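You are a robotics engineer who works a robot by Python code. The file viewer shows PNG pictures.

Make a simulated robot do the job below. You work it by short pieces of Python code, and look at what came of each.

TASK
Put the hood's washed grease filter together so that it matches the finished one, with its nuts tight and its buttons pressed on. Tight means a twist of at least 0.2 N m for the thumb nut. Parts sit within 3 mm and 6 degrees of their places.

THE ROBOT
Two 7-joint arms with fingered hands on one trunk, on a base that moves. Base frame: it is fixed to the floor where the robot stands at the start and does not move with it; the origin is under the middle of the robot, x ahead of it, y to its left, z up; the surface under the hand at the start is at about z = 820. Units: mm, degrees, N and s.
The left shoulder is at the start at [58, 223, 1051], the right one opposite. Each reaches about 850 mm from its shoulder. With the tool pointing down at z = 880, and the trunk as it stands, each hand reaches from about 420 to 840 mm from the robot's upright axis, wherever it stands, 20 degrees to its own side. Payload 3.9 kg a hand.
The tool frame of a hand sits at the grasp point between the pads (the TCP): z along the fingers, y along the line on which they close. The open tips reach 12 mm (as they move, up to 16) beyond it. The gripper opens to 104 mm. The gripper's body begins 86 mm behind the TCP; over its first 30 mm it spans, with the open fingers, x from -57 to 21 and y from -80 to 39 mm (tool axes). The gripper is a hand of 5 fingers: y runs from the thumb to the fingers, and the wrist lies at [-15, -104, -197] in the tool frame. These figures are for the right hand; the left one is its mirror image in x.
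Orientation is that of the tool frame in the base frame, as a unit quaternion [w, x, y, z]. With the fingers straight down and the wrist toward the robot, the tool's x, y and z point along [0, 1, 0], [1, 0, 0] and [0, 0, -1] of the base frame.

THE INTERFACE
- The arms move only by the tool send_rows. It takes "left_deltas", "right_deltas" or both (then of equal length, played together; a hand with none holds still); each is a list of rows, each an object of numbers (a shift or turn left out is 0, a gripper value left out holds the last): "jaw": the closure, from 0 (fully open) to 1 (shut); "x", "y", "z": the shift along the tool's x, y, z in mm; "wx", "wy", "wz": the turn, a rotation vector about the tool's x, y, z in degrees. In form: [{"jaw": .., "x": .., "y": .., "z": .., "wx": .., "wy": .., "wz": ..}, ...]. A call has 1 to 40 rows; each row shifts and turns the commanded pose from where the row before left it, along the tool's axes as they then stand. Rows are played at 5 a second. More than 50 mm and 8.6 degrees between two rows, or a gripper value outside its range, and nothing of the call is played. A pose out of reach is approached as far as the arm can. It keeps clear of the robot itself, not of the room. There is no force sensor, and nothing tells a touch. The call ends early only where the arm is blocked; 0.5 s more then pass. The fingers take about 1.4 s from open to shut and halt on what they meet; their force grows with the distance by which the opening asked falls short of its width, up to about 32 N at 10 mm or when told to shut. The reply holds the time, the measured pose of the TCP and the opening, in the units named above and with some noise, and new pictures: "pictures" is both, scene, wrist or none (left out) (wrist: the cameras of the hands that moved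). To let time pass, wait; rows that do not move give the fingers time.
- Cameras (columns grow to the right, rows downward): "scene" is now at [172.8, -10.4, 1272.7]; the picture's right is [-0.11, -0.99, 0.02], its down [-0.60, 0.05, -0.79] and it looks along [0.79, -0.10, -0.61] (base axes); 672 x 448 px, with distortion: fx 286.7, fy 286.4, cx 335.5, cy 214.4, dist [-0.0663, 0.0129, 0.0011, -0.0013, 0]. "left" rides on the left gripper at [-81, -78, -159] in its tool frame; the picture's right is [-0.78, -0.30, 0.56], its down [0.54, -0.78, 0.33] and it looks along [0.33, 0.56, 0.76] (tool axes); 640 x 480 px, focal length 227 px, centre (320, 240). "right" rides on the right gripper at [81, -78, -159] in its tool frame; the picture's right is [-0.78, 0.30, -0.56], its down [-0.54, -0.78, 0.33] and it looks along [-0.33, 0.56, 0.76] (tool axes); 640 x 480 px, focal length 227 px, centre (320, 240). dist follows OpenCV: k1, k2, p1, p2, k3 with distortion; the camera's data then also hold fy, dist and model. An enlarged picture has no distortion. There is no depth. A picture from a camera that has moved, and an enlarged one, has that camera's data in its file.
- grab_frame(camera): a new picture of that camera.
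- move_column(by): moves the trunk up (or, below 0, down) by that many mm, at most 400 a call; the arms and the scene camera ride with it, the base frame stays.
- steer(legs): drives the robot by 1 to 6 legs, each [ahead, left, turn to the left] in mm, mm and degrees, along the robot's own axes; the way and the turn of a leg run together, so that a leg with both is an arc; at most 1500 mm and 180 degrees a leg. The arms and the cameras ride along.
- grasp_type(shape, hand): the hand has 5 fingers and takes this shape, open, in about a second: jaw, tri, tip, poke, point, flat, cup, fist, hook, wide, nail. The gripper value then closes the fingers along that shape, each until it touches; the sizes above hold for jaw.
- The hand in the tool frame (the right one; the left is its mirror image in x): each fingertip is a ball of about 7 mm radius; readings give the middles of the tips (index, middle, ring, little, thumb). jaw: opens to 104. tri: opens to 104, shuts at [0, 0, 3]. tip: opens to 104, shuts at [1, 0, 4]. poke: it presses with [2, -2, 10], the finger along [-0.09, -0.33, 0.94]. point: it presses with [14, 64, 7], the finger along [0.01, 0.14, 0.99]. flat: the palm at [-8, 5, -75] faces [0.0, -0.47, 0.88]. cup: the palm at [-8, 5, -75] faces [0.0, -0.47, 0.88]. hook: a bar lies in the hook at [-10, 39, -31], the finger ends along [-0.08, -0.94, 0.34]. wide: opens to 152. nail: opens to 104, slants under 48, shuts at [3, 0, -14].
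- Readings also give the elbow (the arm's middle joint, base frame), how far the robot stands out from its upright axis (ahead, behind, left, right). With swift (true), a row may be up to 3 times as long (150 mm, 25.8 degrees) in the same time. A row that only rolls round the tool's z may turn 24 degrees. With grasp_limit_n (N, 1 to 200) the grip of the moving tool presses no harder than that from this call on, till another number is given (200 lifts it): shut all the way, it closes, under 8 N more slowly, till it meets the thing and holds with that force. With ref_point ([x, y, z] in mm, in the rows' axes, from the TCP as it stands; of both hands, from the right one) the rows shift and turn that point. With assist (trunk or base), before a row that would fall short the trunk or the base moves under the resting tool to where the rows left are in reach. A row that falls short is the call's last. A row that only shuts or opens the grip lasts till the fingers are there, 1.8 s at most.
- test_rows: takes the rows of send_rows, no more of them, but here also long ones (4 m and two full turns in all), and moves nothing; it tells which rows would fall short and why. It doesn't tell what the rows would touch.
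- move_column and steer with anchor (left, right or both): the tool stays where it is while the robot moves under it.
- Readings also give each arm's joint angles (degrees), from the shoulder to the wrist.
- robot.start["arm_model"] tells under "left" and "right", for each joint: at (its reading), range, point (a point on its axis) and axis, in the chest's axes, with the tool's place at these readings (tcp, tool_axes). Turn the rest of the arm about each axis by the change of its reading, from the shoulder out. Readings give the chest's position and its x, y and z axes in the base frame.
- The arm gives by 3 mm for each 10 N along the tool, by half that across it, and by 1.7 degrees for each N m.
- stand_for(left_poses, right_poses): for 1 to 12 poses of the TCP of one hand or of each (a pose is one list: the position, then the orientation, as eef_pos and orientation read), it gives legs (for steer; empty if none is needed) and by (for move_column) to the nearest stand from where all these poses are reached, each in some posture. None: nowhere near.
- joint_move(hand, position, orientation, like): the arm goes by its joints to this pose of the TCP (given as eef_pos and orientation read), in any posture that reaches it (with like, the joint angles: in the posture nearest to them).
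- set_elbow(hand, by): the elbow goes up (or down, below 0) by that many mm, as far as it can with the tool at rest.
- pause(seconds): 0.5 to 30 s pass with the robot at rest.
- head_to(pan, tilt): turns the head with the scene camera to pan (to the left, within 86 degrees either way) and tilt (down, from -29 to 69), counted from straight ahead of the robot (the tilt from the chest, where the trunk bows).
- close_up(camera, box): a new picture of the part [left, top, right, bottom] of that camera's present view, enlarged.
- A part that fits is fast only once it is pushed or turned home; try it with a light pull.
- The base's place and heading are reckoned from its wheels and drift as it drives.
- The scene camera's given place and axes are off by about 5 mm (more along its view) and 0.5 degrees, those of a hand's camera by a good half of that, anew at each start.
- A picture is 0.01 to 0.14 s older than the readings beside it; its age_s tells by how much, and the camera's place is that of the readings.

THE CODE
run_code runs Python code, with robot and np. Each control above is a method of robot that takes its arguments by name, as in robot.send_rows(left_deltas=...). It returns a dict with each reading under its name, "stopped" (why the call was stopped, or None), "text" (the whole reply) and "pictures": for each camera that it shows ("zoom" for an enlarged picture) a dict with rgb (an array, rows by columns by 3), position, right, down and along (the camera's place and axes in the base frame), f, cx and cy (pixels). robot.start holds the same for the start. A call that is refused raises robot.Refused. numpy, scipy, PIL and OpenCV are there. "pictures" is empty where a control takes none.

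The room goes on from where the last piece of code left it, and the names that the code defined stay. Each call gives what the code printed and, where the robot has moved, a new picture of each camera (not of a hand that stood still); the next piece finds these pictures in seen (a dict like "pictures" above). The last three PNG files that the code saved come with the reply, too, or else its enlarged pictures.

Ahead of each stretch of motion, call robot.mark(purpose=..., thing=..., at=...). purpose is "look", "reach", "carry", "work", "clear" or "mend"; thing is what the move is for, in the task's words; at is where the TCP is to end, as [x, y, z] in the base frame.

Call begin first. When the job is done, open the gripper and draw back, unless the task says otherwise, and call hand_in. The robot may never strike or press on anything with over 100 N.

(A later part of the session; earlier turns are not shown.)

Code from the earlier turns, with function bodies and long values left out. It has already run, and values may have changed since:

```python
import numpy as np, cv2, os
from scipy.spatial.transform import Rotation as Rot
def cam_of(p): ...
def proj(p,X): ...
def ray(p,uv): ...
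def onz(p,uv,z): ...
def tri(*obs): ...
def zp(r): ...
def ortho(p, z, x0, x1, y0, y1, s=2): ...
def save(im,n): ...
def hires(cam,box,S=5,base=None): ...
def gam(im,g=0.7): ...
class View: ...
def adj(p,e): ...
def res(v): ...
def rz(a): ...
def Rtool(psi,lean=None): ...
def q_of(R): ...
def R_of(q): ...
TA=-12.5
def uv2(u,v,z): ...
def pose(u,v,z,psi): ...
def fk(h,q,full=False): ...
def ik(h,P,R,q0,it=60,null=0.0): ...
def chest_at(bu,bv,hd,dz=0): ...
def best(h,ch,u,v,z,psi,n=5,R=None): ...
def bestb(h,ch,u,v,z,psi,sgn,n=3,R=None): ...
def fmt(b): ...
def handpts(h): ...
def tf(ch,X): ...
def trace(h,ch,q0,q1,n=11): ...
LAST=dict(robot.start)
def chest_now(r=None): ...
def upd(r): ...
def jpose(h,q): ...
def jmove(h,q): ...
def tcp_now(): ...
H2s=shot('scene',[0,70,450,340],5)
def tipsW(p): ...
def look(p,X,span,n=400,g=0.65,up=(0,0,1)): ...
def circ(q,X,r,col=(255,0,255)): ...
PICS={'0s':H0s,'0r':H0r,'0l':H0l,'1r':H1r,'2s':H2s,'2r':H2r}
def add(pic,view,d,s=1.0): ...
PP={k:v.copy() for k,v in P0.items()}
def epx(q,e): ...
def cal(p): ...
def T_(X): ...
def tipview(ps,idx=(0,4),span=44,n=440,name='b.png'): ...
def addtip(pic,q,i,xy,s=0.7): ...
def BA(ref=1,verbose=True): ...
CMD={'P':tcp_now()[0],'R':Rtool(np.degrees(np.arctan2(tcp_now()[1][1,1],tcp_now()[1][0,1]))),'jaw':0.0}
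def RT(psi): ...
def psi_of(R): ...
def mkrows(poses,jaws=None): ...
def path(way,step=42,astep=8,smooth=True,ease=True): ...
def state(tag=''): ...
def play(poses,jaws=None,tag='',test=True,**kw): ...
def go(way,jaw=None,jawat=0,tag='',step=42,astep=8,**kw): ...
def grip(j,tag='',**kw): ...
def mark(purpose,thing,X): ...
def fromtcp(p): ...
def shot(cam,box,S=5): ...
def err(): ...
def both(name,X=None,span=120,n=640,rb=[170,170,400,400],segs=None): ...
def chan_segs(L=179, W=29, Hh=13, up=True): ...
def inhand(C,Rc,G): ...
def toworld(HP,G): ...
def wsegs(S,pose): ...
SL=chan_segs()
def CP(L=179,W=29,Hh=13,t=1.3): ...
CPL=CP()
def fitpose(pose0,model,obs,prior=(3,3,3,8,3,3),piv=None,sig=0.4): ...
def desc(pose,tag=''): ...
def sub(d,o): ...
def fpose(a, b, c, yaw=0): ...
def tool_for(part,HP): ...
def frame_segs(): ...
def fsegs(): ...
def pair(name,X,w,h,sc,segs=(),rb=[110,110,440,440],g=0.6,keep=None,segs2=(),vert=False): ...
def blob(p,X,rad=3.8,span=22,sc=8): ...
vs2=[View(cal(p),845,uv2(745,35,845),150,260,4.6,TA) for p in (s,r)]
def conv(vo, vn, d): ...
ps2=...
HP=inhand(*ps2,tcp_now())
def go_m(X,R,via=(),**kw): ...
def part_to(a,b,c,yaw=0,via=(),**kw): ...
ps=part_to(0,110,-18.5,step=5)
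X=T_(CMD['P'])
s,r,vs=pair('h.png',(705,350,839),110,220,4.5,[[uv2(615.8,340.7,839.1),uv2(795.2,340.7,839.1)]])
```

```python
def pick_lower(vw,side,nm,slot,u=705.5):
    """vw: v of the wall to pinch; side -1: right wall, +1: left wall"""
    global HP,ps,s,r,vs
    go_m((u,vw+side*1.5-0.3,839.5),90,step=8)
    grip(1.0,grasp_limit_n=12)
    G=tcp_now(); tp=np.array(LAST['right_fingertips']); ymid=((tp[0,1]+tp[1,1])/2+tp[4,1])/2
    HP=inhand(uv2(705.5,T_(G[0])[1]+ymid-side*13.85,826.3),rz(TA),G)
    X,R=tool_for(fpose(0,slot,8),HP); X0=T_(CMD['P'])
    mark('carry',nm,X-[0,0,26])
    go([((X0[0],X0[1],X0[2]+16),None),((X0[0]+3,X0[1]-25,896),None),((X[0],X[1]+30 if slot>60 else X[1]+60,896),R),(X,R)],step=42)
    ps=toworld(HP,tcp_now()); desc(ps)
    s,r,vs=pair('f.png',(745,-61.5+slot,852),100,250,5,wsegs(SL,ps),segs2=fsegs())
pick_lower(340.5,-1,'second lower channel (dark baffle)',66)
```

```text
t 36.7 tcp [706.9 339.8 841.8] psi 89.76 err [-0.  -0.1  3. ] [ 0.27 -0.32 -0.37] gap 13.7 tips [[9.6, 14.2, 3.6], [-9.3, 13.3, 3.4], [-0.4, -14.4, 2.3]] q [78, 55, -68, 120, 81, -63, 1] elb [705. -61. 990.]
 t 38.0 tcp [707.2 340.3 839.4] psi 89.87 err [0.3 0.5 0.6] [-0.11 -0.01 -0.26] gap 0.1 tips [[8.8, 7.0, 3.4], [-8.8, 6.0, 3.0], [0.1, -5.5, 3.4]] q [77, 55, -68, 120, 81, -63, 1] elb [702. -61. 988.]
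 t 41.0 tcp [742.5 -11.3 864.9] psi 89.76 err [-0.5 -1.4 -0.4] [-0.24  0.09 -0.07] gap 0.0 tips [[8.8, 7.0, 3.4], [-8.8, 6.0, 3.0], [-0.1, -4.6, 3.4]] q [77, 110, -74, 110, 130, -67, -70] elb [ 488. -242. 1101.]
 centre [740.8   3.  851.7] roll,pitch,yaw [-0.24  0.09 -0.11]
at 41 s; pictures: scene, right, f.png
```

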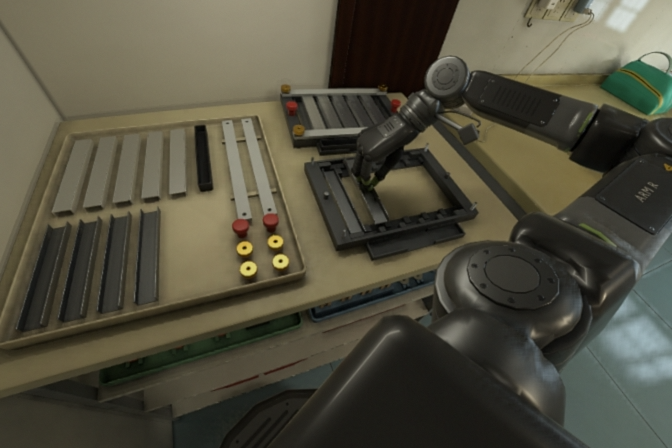

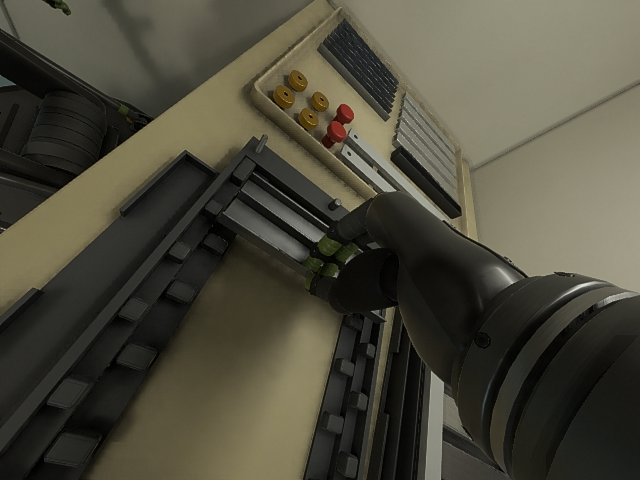

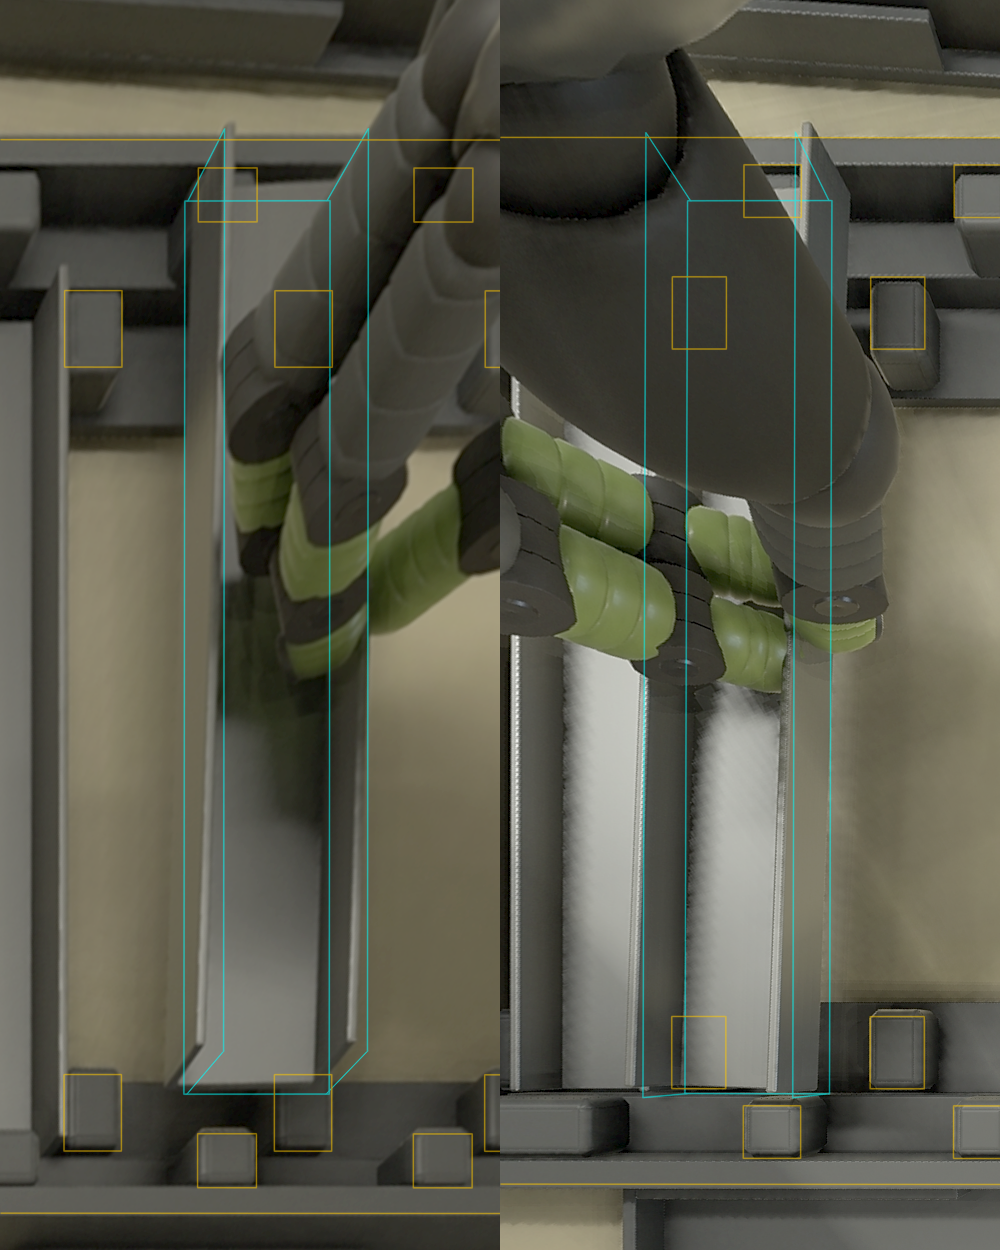

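```python
def refit(ds,dr,model=None,piv=(0,-14,9),off=500):
    global HP,ps
    ps=fitpose(ps,model or CPL,[(vs[0],ds),(vs[1],sub(dr,off))],piv=piv); desc(ps); HP=inhand(*ps,tcp_now())
def seat_lower(slot,zend=-18.5):
    global ps,s,r,vs
    ps=part_to(0,slot,-8,via=[(0,slot,3)],step=8)
    ps=part_to(0,slot,zend,step=5)
    s,r,vs=pair('g.png',(742,-61.5+slot,835),100,230,4.5,wsegs(SL,ps))
refit(dict(nlt=(200,1045),nrt=(352,1041),nlb=(167,1086),flt=(230,124),flb=(188,187)),dict(nlt=(630,1086),nrt=(772,1091),nrb=(818,1090),frt=(807,123),frb=(849,193)))
seat_lower(66)
```

```text
fit [ 1.36  0.43  0.21 -3.05  0.06 -1.72] res mm [ 0.6 -0.3 -0.4  0.3  0.   0.1  0.3  0.1  1.4  2.  -0.  -0.3  0.3 -0.2
 -0.6 -0.7 -0.3  0.1 -0.9 -0.1]
 centre [742.6   3.  851.2] roll,pitch,yaw [-3.29  0.15 -1.83]
 t 41.8 tcp [742.5 -11.9 849.6] psi 91.37 err [ 0.3 -2.8  0.2] [-0.05  0.05 -0.26] gap 0.0 tips [[8.8, 7.0, 3.4], [-7.4, 6.4, 2.9], [-0.1, -4.6, 3.4]] q [78, 110, -77, 109, 134, -66, -76] elb [ 487. -239. 1092.]
   part in frame [ 0.8 64.6 -7.4] [ 0.19 -0.04 -0.18]
 t 43.0 tcp [741.4  -9.5 838.8] psi 91.95 err [-0.  -1.8  0.4] [ 0.13 -0.01  0.13] gap 0.0 tips [[8.3, 6.7, 3.9], [-7.4, 6.4, 2.9], [0.2, -5.9, 3.5]] q [78, 110, -79, 109, 134, -64, -77] elb [ 488. -242. 1087.]
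   part in frame [ -0.4  67.1 -18.2] [ 0.19 -0.06  0.39]
at 43 s; pictures: scene, right, g.png
```

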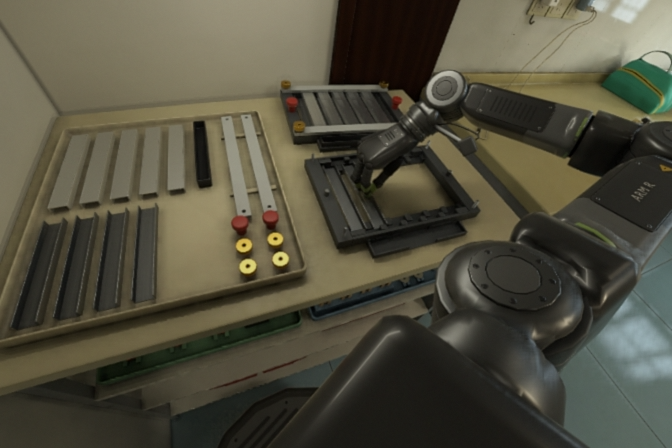

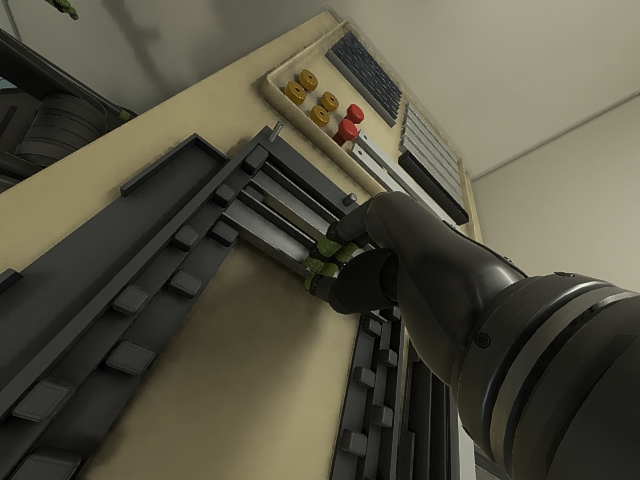

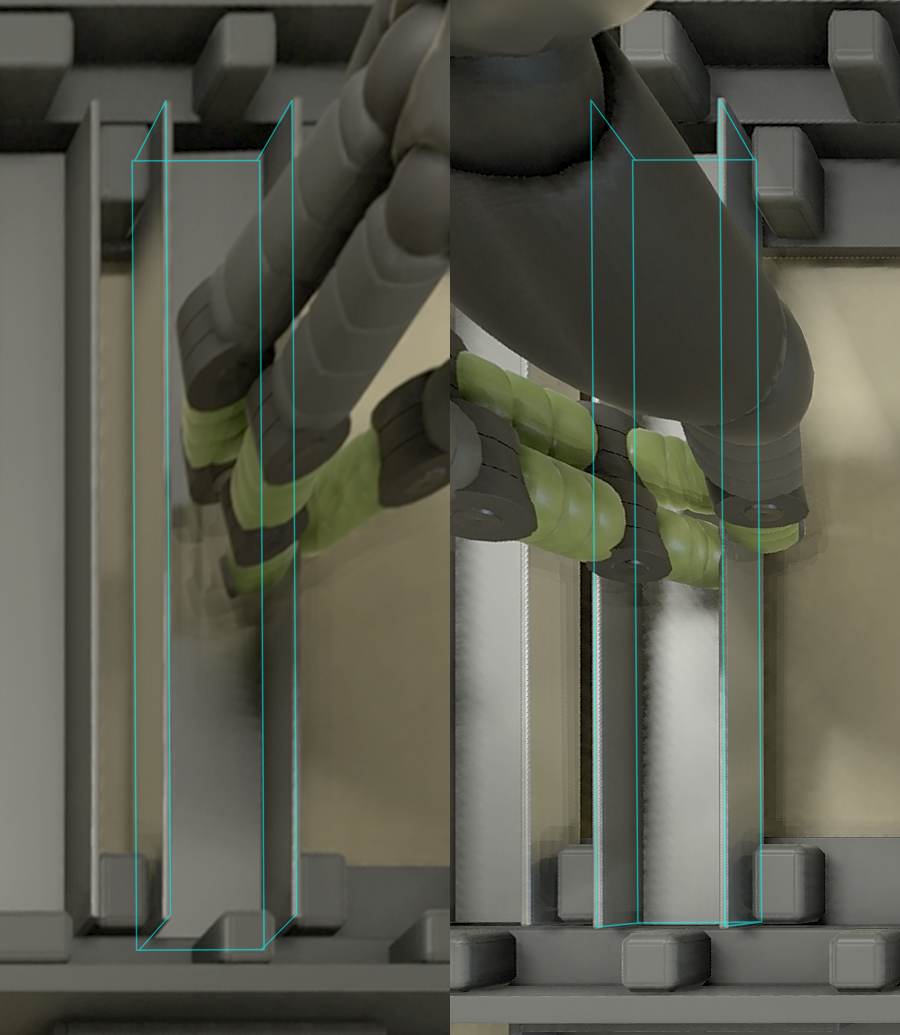

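```python
def leave_to(nm0,nm,Xn,jaw=0.86,dv=-1.5,psi=90,jaw2=None):
    X=T_(CMD['P']); mark('clear',nm0,(X[0],X[1],880))
    grip(jaw,tag=None)
    mark('reach',nm,(Xn[0],Xn[1],840))
    way=[((X[0],X[1]+dv,X[2]+18),None),((X[0]+(Xn[0]-X[0])*0.08,X[1]+20,892),psi),((Xn[0]-(Xn[0]-X[0])*0.1,Xn[1]-40,892),psi),(Xn,psi)]
    go(way,step=42,jaw=jaw2,jawat=0.3)
    tp=np.array(LAST['right_fingertips']); g=(tp[0,1]+tp[1,1])/2-tp[4,1]-15
    assert g>10,'fingers closed'
def pick_lower(vw,side,nm,slot,u=705.5,off=1.8):
    global HP,ps,s,r,vs
    go_m((u,vw+side*off,840.0),90,step=8)
    grip(1.0,grasp_limit_n=12)
    G=tcp_now(); tp=np.array(LAST['right_fingertips']); ymid=((tp[0,1]+tp[1,1])/2+tp[4,1])/2
    HP=inhand(uv2(706,T_(G[0])[1]+ymid-side*13.85,826.0),rz(TA)@Rot.from_euler('x',3*side,degrees=True).as_matrix(),G)
    X,R=tool_for(fpose(0,slot,8),HP); X0=T_(CMD['P'])
    mark('carry',nm,X-[0,0,26])
    go([((X0[0],X0[1],X0[2]+16),None),((X0[0]+3,X0[1]-25,896),None),((X[0],X[1]+60,896),R),(X+[0,1.5,0],R)],step=42)
    ps=toworld(HP,tcp_now()); desc(ps)
    s,r,vs=pair('f.png',(745,-61.5+slot,852),100,250,5,wsegs(SL,ps),segs2=fsegs())
leave_to('second lower channel (dark baffle)','third lower channel (dark baffle)',(705.5,387.5,858))
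pick_lower(388.5,-1,'third lower channel (dark baffle)',22)
```

```text
t 47.7 tcp [705.  387.  857.9] psi 89.98 err [-0.5 -0.5 -0.1] [-0.1  -0.13 -0.02] gap 15.0 tips [[8.8, 13.9, 3.7], [-8.8, 14.1, 4.8], [0.5, -14.8, 3.3]] q [82, 46, -67, 116, 80, -67, 5] elb [724. -13. 984.]
 t 48.6 tcp [705.7 386.7 841.6] psi 89.98 err [-0.3 -0.5  1.5] [ 0.02 -0.23 -0.03] gap 15.0 tips [[8.8, 13.9, 3.7], [-8.8, 14.1, 4.8], [0.5, -14.8, 3.3]] q [80, 46, -68, 115, 78, -65, 4] elb [725. -13. 977.]
 t 49.7 tcp [706.3 387.4 841.6] psi 89.98 err [0.3 0.1 1.5] [-0.1  -0.13 -0.03] gap 0.0 tips [[7.7, 6.2, 4.0], [-9.2, 6.6, 4.1], [-0.2, -7.1, 3.0]] q [80, 46, -68, 115, 78, -65, 4] elb [724. -14. 975.]
 t 53.1 tcp [740.9 -54.2 869.2] psi 89.74 err [-0.7 -1.9  2.1] [ 0.11  0.   -0.2 ] gap 0.0 tips [[9.4, 5.2, 3.8], [-9.1, 6.4, 3.3], [-0.1, -6.2, 2.2]] q [75, 115, -74, 104, 138, -72, -81] elb [ 465. -242. 1104.]
 centre [740.7 -39.9 854.4] roll,pitch,yaw [ 0.11  0.   -0.24]
at 53 s; pictures: scene, right, f.png
```

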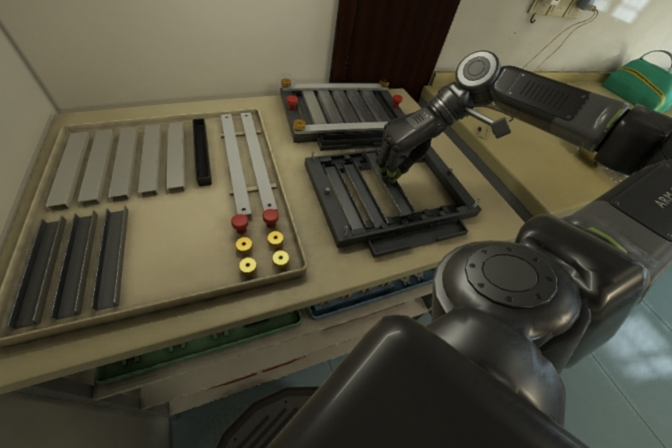

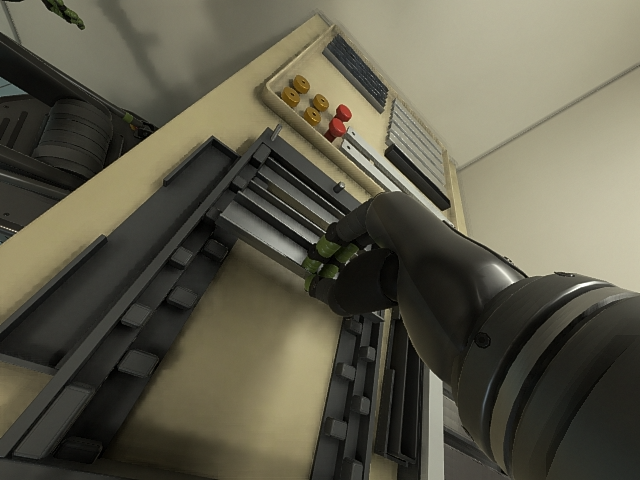

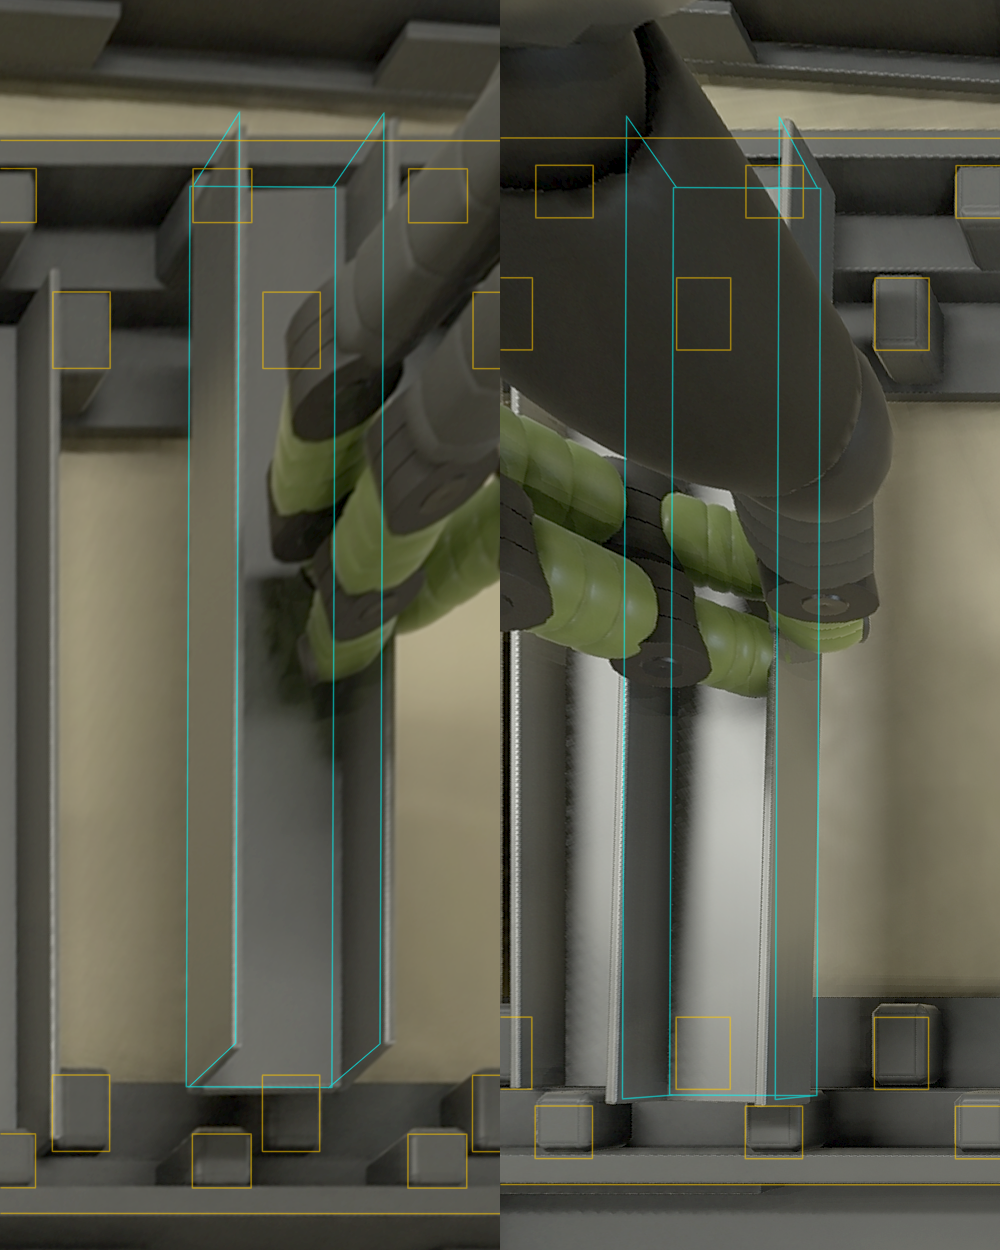

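```python
refit(dict(nlt=(236,1044),nrt=(391,1043),nlb=(187,1091),nrb=(338,1089),flt=(243,126),frt=(393,118)),dict(nlt=(611,1102),nrt=(760,1104),nrb=(810,1098),frt=(789,120),frb=(834,196)))
seat_lower(22)
```

```text
fit [-1.21 -0.71  1.2  -3.22  0.78 -0.86] res mm [-0.4 -0.1 -1.3 -0.4  0.2 -0.6  0.4 -0.6  0.1 -0.2 -0.   0.1  0.6  0.1
  0.4  0.4 -0.2  0.9 -0.   0.6 -0.2 -0.3]
 centre [739.5 -41.1 854.8] roll,pitch,yaw [-3.1   0.79 -1.1 ]
 t 54.7 tcp [742.8 -53.8 850.5] psi 91.06 err [-0.7 -2.4  2.7] [-0.36 -0.12 -0.03] gap 0.0 tips [[9.4, 5.0, 3.8], [-8.3, 5.3, 4.7], [0.2, -6.9, 1.3]] q [76, 114, -79, 103, 141, -69, -87] elb [ 469. -245. 1097.]
   part in frame [-0.  21.4 -7.5] [-0.47 -0.13  0.17]
 t 55.7 tcp [742.5 -51.2 839.5] psi 90.92 err [-1.  -0.3  2.8] [0.05 0.09 0.04] gap 0.0 tips [[7.4, 5.8, 3.3], [-8.1, 4.8, 2.6], [0.1, -6.5, 3.7]] q [76, 113, -81, 102, 142, -68, -88] elb [ 475. -244. 1097.]
   part in frame [ -0.3  24.2 -18.3] [0.41 0.22 0.07]
at 56 s; pictures: scene, right, g.png
```

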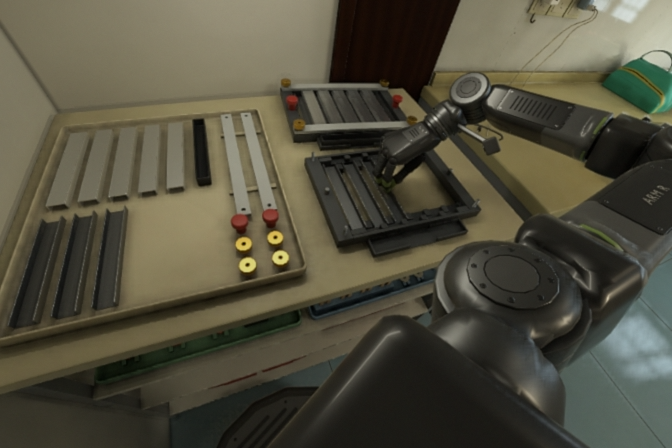

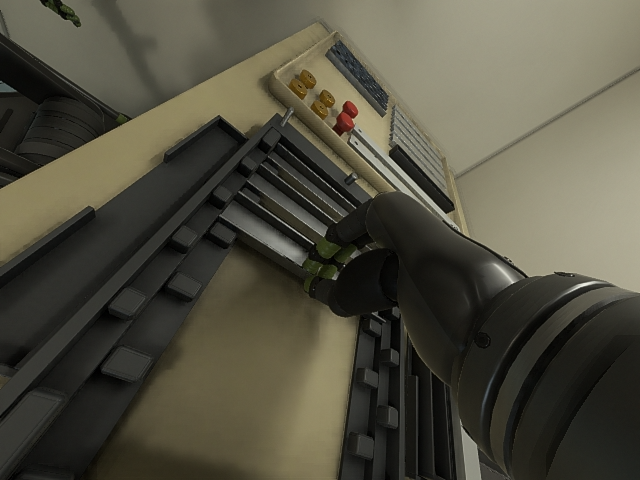

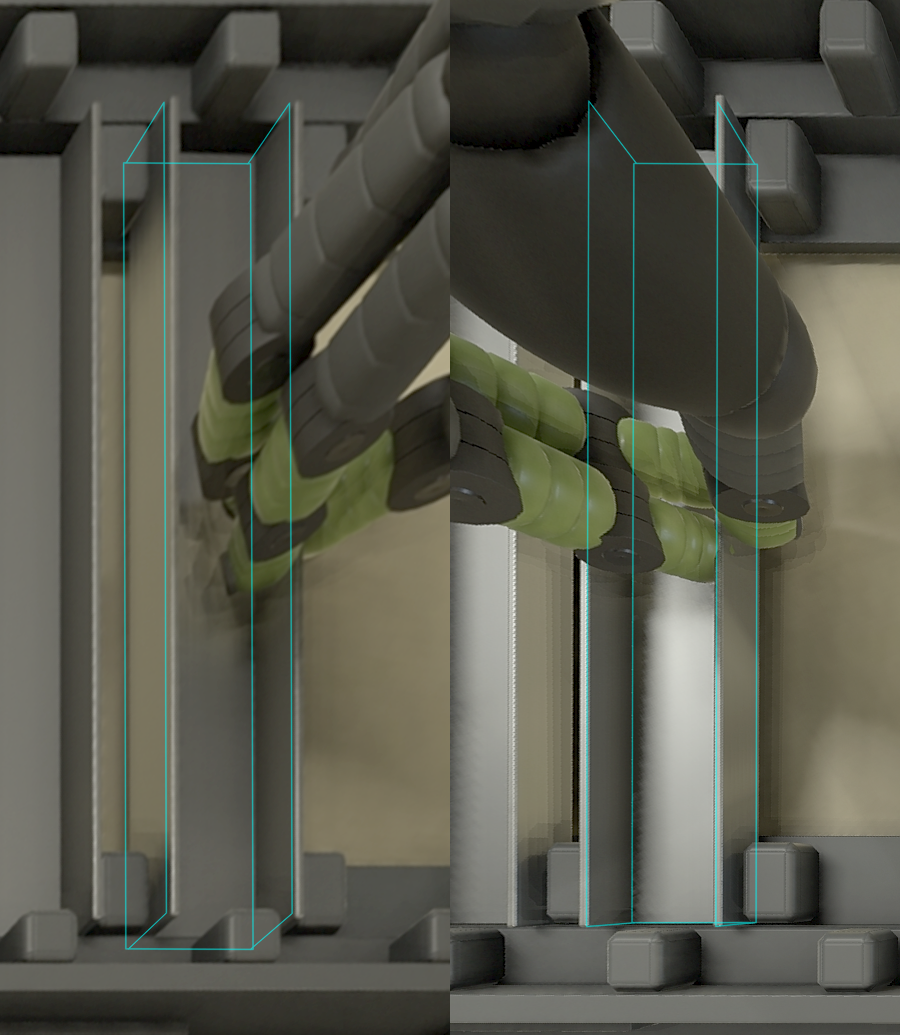

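```python
leave_to('third lower channel (dark baffle)','fourth lower channel (dark baffle)',(705.5,435.5,856))
pick_lower(436.4,-1,'fourth lower channel (dark baffle)',-22)
a=View(cal(s),838,uv2(742,0,0),170,240,4.5,TA); a.show('i.png',0.6)
```

```text
t 61.5 tcp [704.7 434.6 856.4] psi 89.76 err [-0.8 -0.9  0.4] [-0.02  0.23 -0.24] gap 15.0 tips [[9.2, 14.1, 4.4], [-8.6, 15.3, 3.9], [-0.3, -14.9, 3.1]] q [82, 37, -66, 109, 76, -69, 6] elb [733.  36. 973.]
 t 62.4 tcp [705.2 434.5 842.2] psi 90.33 err [-1.1 -0.9  2.6] [ 0.03 -0.23  0.08] gap 15.1 tips [[9.2, 14.1, 4.4], [-8.9, 14.6, 4.1], [-0.3, -14.9, 3.1]] q [80, 37, -67, 109, 75, -68, 5] elb [730.  37. 965.]
 t 63.5 tcp [706.9 434.8 840.7] psi 90.33 err [ 0.7 -0.6  1.1] [-0.11 -0.01  0.08] gap 0.0 tips [[9.0, 7.5, 3.6], [-8.2, 7.0, 3.8], [-0.3, -5.8, 2.8]] q [80, 37, -67, 109, 75, -68, 5] elb [731.  38. 963.]
 t 68.2 tcp [741.1 -98.9 869.8] psi 90.32 err [-1.1 -1.6  3.7] [-0.15  0.32  0.05] gap 0.0 tips [[8.1, 6.6, 4.2], [-8.4, 5.9, 4.2], [-0.3, -5.8, 2.8]] q [73, 116, -74, 97, 141, -76, -89] elb [ 459. -244. 1109.]
 centre [740.1 -83.7 855.8] roll,pitch,yaw [-0.15  0.32  0.01]
at 68 s; pictures: scene, right, f.png, i.png
```

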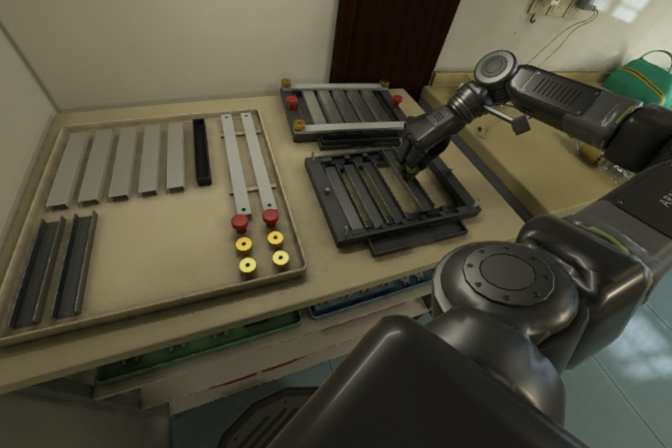

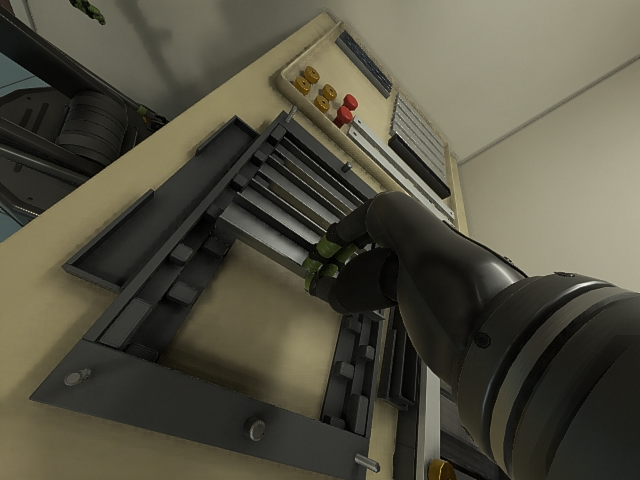

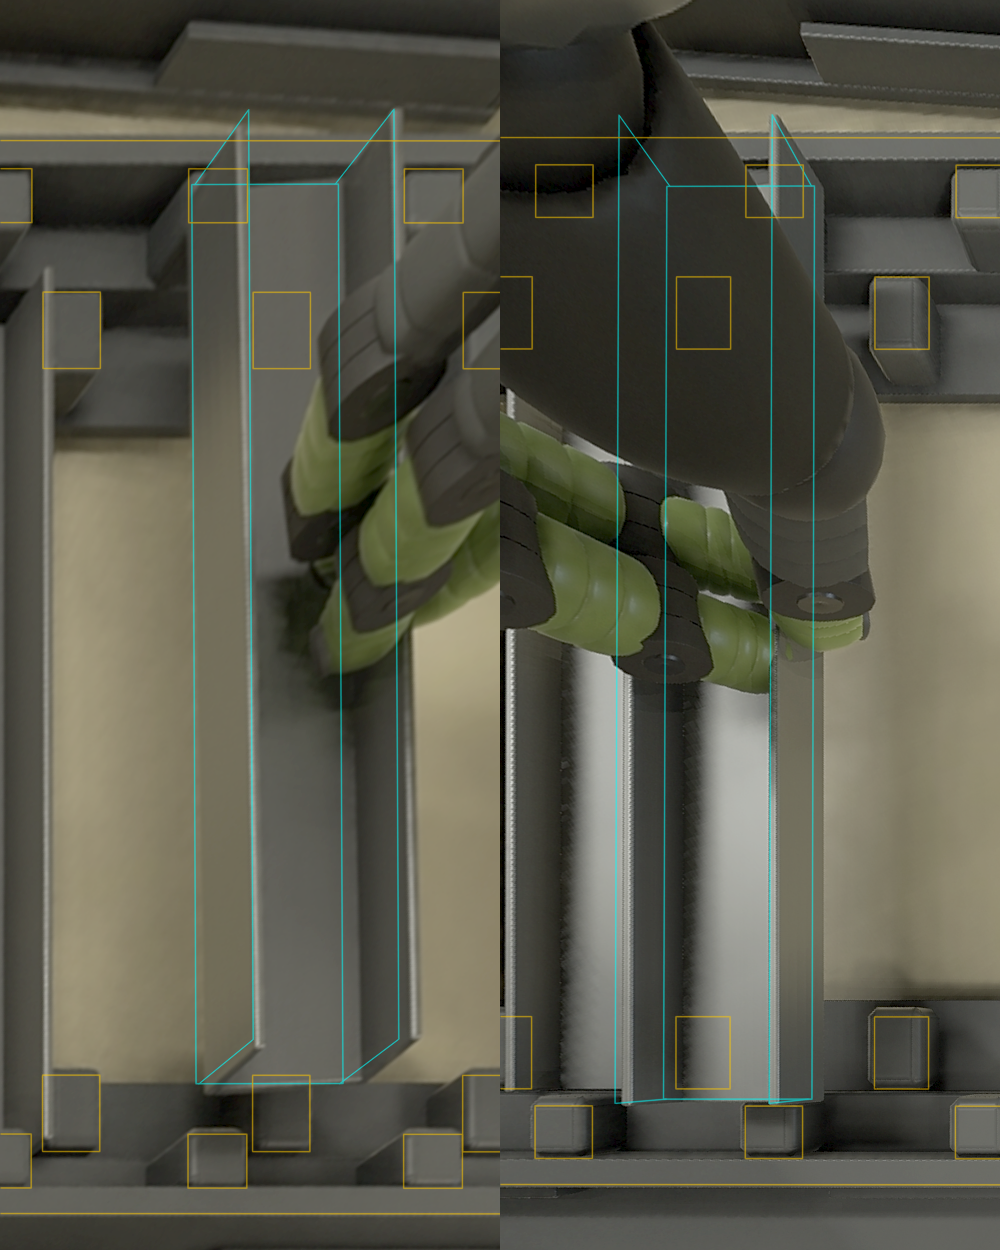

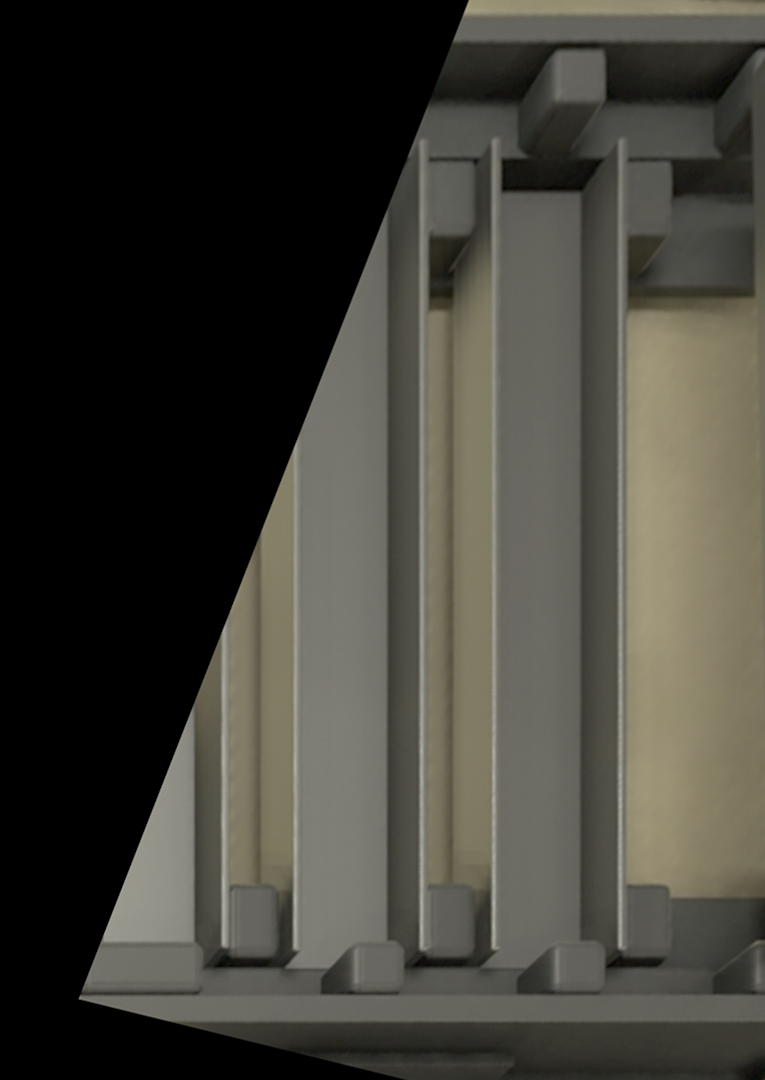

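```python
refit(dict(nlt=(260,1046),nrt=(416,1036),nlb=(204,1092),nrb=(361,1080),flt=(238,123),frt=(398,110)),dict(nlt=(627,1104),nrt=(774,1102),nrb=(824,1100),frt=(775,115),frb=(824,191)))
seat_lower(-22)
# where is the room's wall, at the table's edge?
v=View(cal(H2s),820,uv2(850,570,0),160,600,2,TA); v.show('j.png',0.8,segs=[[uv2(560,k,820),uv2(1130,k,820)] for k in (600,620)])
```

```text
fit [-0.2  -1.51  0.52 -4.55  0.4   0.39] res mm [-0.4 -0.3 -0.6 -0.1  0.4 -0.6  0.2  0.   0.8  0.4 -0.5  0.1  0.5  0.1
  0.1  0.5 -0.3  0.1  0.1  0.2 -0.3 -0.8]
 centre [739.7 -85.9 855.3] roll,pitch,yaw [-4.71  0.72  0.42]
 t 69.3 tcp [744.  -98.4 848.4] psi 89.79 err [ 0.5 -2.3  2.5] [ 0.09  0.12 -0.12] gap 0.0 tips [[8.1, 6.6, 4.2], [-8.4, 5.9, 4.2], [-0.3, -5.8, 2.8]] q [76, 116, -81, 96, 145, -74, -95] elb [ 463. -244. 1101.]
   part in frame [  1.7 -22.7  -9.1] [ 0.25 -0.2  -0.17]
 t 70.2 tcp [741.5 -97.4 839.9] psi 89.78 err [-0.4 -2.1  3.3] [-0.24 -0.02 -0.29] gap 0.0 tips [[8.1, 6.6, 4.2], [-9.1, 5.9, 2.8], [-0.6, -5.9, 2.5]] q [76, 115, -83, 96, 145, -73, -96] elb [ 462. -245. 1102.]
   part in frame [ -0.8 -21.8 -17.8] [-0.34 -0.15 -0.17]
at 70 s; pictures: scene, right, g.png, j.png
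```

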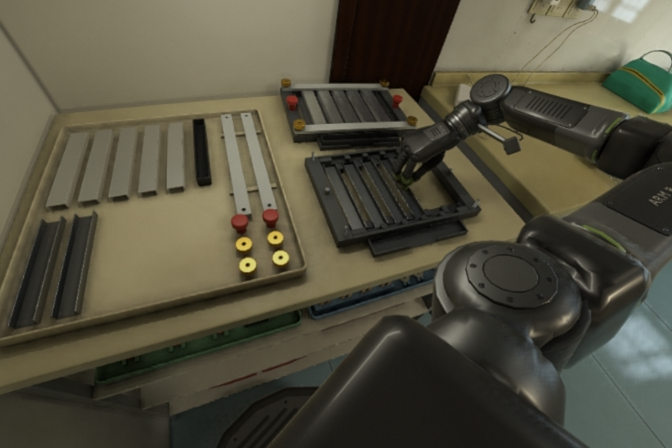

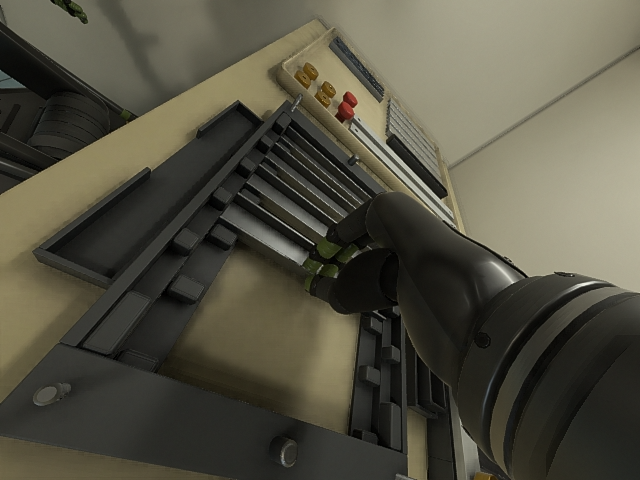

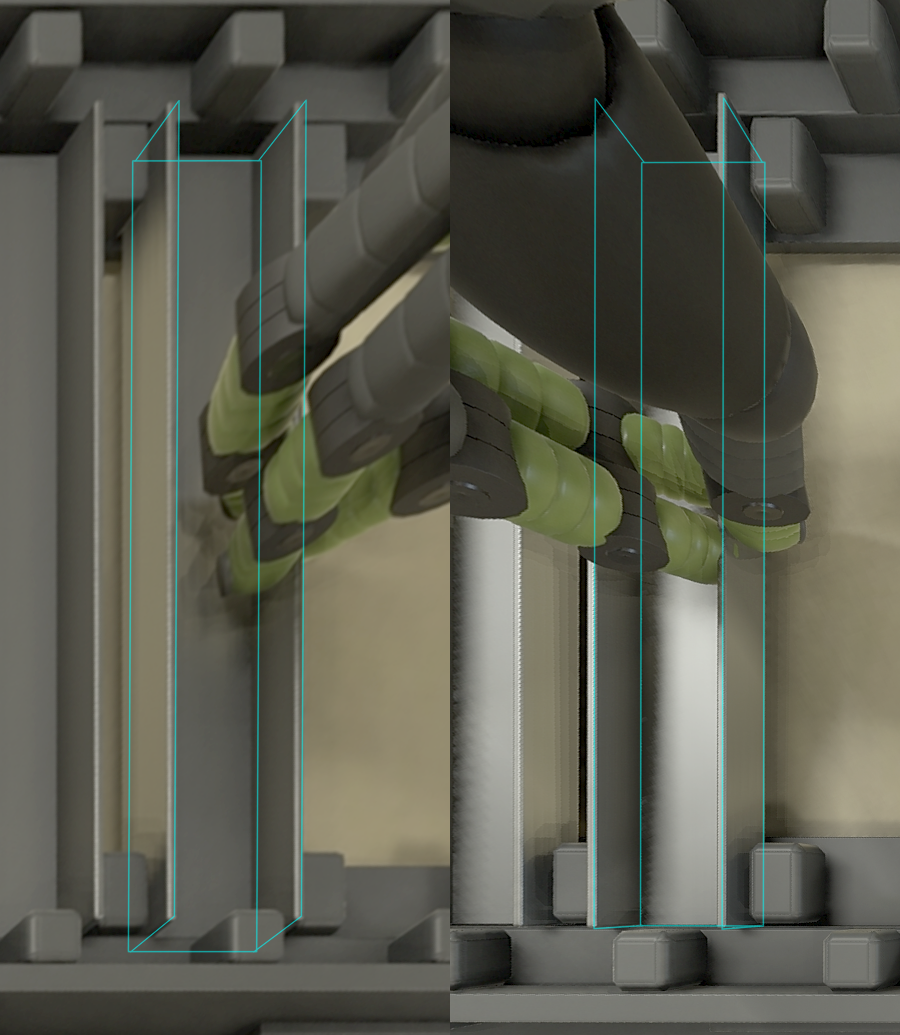

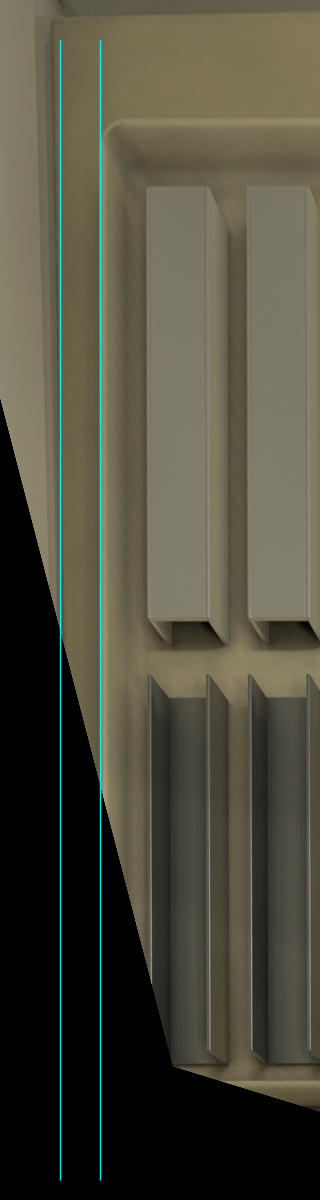

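```python
def leave_to(nm0,nm,Xn,jaw=0.86,dv=-1.5,psi=90,jaw2=None):
    X=T_(CMD['P']); mark('clear',nm0,(X[0],X[1],880))
    grip(jaw,tag='open')
    mark('reach',nm,(Xn[0],Xn[1],840))
    way=[((X[0],X[1]+dv,X[2]+18),None),((X[0]+(Xn[0]-X[0])*0.08,X[1]+20,892),psi),((Xn[0]-(Xn[0]-X[0])*0.1,Xn[1]-40,892),psi),(Xn,psi)]
    go(way,step=42,jaw=jaw2,jawat=0.3)
leave_to('fourth lower channel (dark baffle)','fifth lower channel (dark baffle)',(705.5,511,853),jaw=0.9)
s,r,vs=pair('h.png',(705,515,839),110,220,4.5,[[uv2(615.8,k,839.1),uv2(795.2,k,839.1)] for k in (484.5,512.4,532.5)])
```

```text
open t 71.7 tcp [742.2 -97.2 838. ] psi 89.78 err [ 0.3 -1.8  1.4] [-0.24 -0.02 -0.29] gap 9.6 tips [[8.1, 13.1, 3.7], [-8.3, 12.5, 3.2], [0.6, -12.7, 2.9]] q [76, 115, -83, 96, 145, -72, -96] elb [ 462. -245. 1102.]
 t 76.3 tcp [707.5 510.1 854.8] psi 89.76 err [ 2.  -0.9  1.8] [-0.37  0.19 -0.24] gap 9.3 tips [[9.5, 12.2, 4.5], [-8.3, 12.5, 3.2], [0.6, -12.7, 2.9]] q [82, 23, -66, 96, 72, -71, 5] elb [731. 118. 963.]
at 76 s; pictures: scene, right, h.png
```

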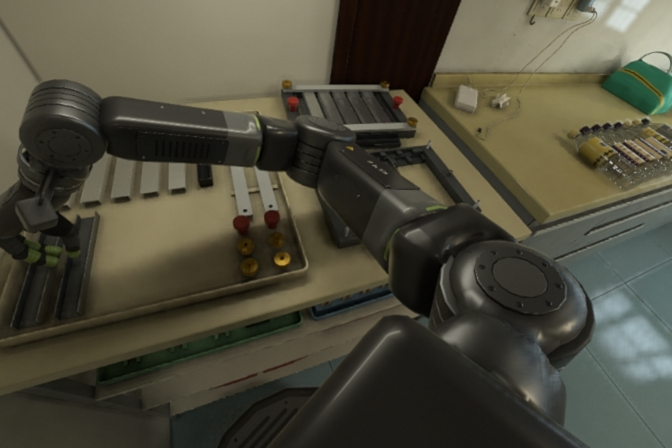

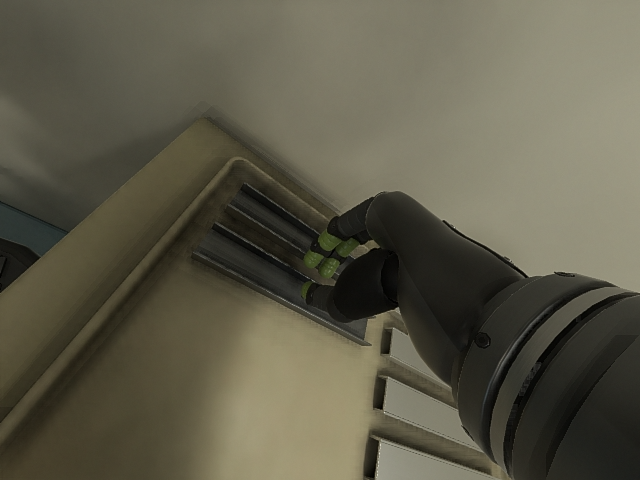

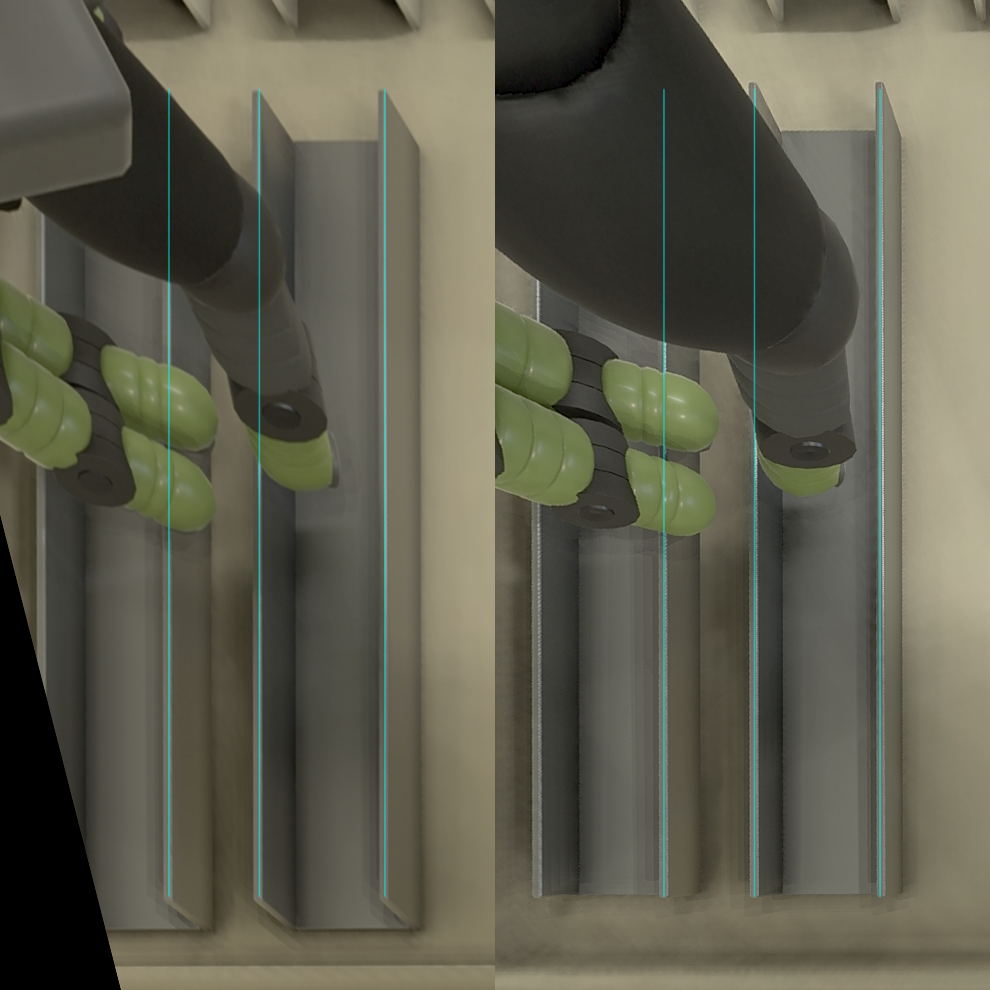

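```python
pick_lower(512.5,1,'fifth lower channel (dark baffle)',-110,off=-2.6)
```

```text
t 77.2 tcp [703.  511.9 842.4] psi 90.33 err [-0.6  1.1  4.2] [ 0.37 -0.19  0.08] gap 9.7 tips [[9.5, 12.2, 4.5], [-9.7, 10.4, 1.7], [0.6, -12.7, 2.9]] q [80, 24, -66, 97, 70, -70, 5] elb [729. 111. 955.]
 t 78.1 tcp [704.2 511.  842.4] psi 90.33 err [0.6 0.2 4.2] [ 0.24 -0.09  0.08] gap 1.9 tips [[8.2, 5.6, 2.8], [-9.4, 6.0, 2.9], [0.5, -6.2, 1.4]] q [80, 24, -66, 97, 70, -70, 5] elb [726. 114. 958.]
 t 82.8 tcp [ 738.3 -154.8  869.7] psi 89.98 err [-1.1  0.3  1.9] [-0.01  0.12 -0.31] gap 0.9 tips [[8.7, 4.7, 3.5], [-9.4, 6.0, 2.9], [-0.3, -7.1, 2.3]] q [72, 117, -75, 91, 137, -81, -93] elb [ 457. -243. 1116.]
 centre [ 740.  -169.7  854.1] roll,pitch,yaw [-0.01  0.12 -0.35]
at 83 s; pictures: scene, right, f.png
```

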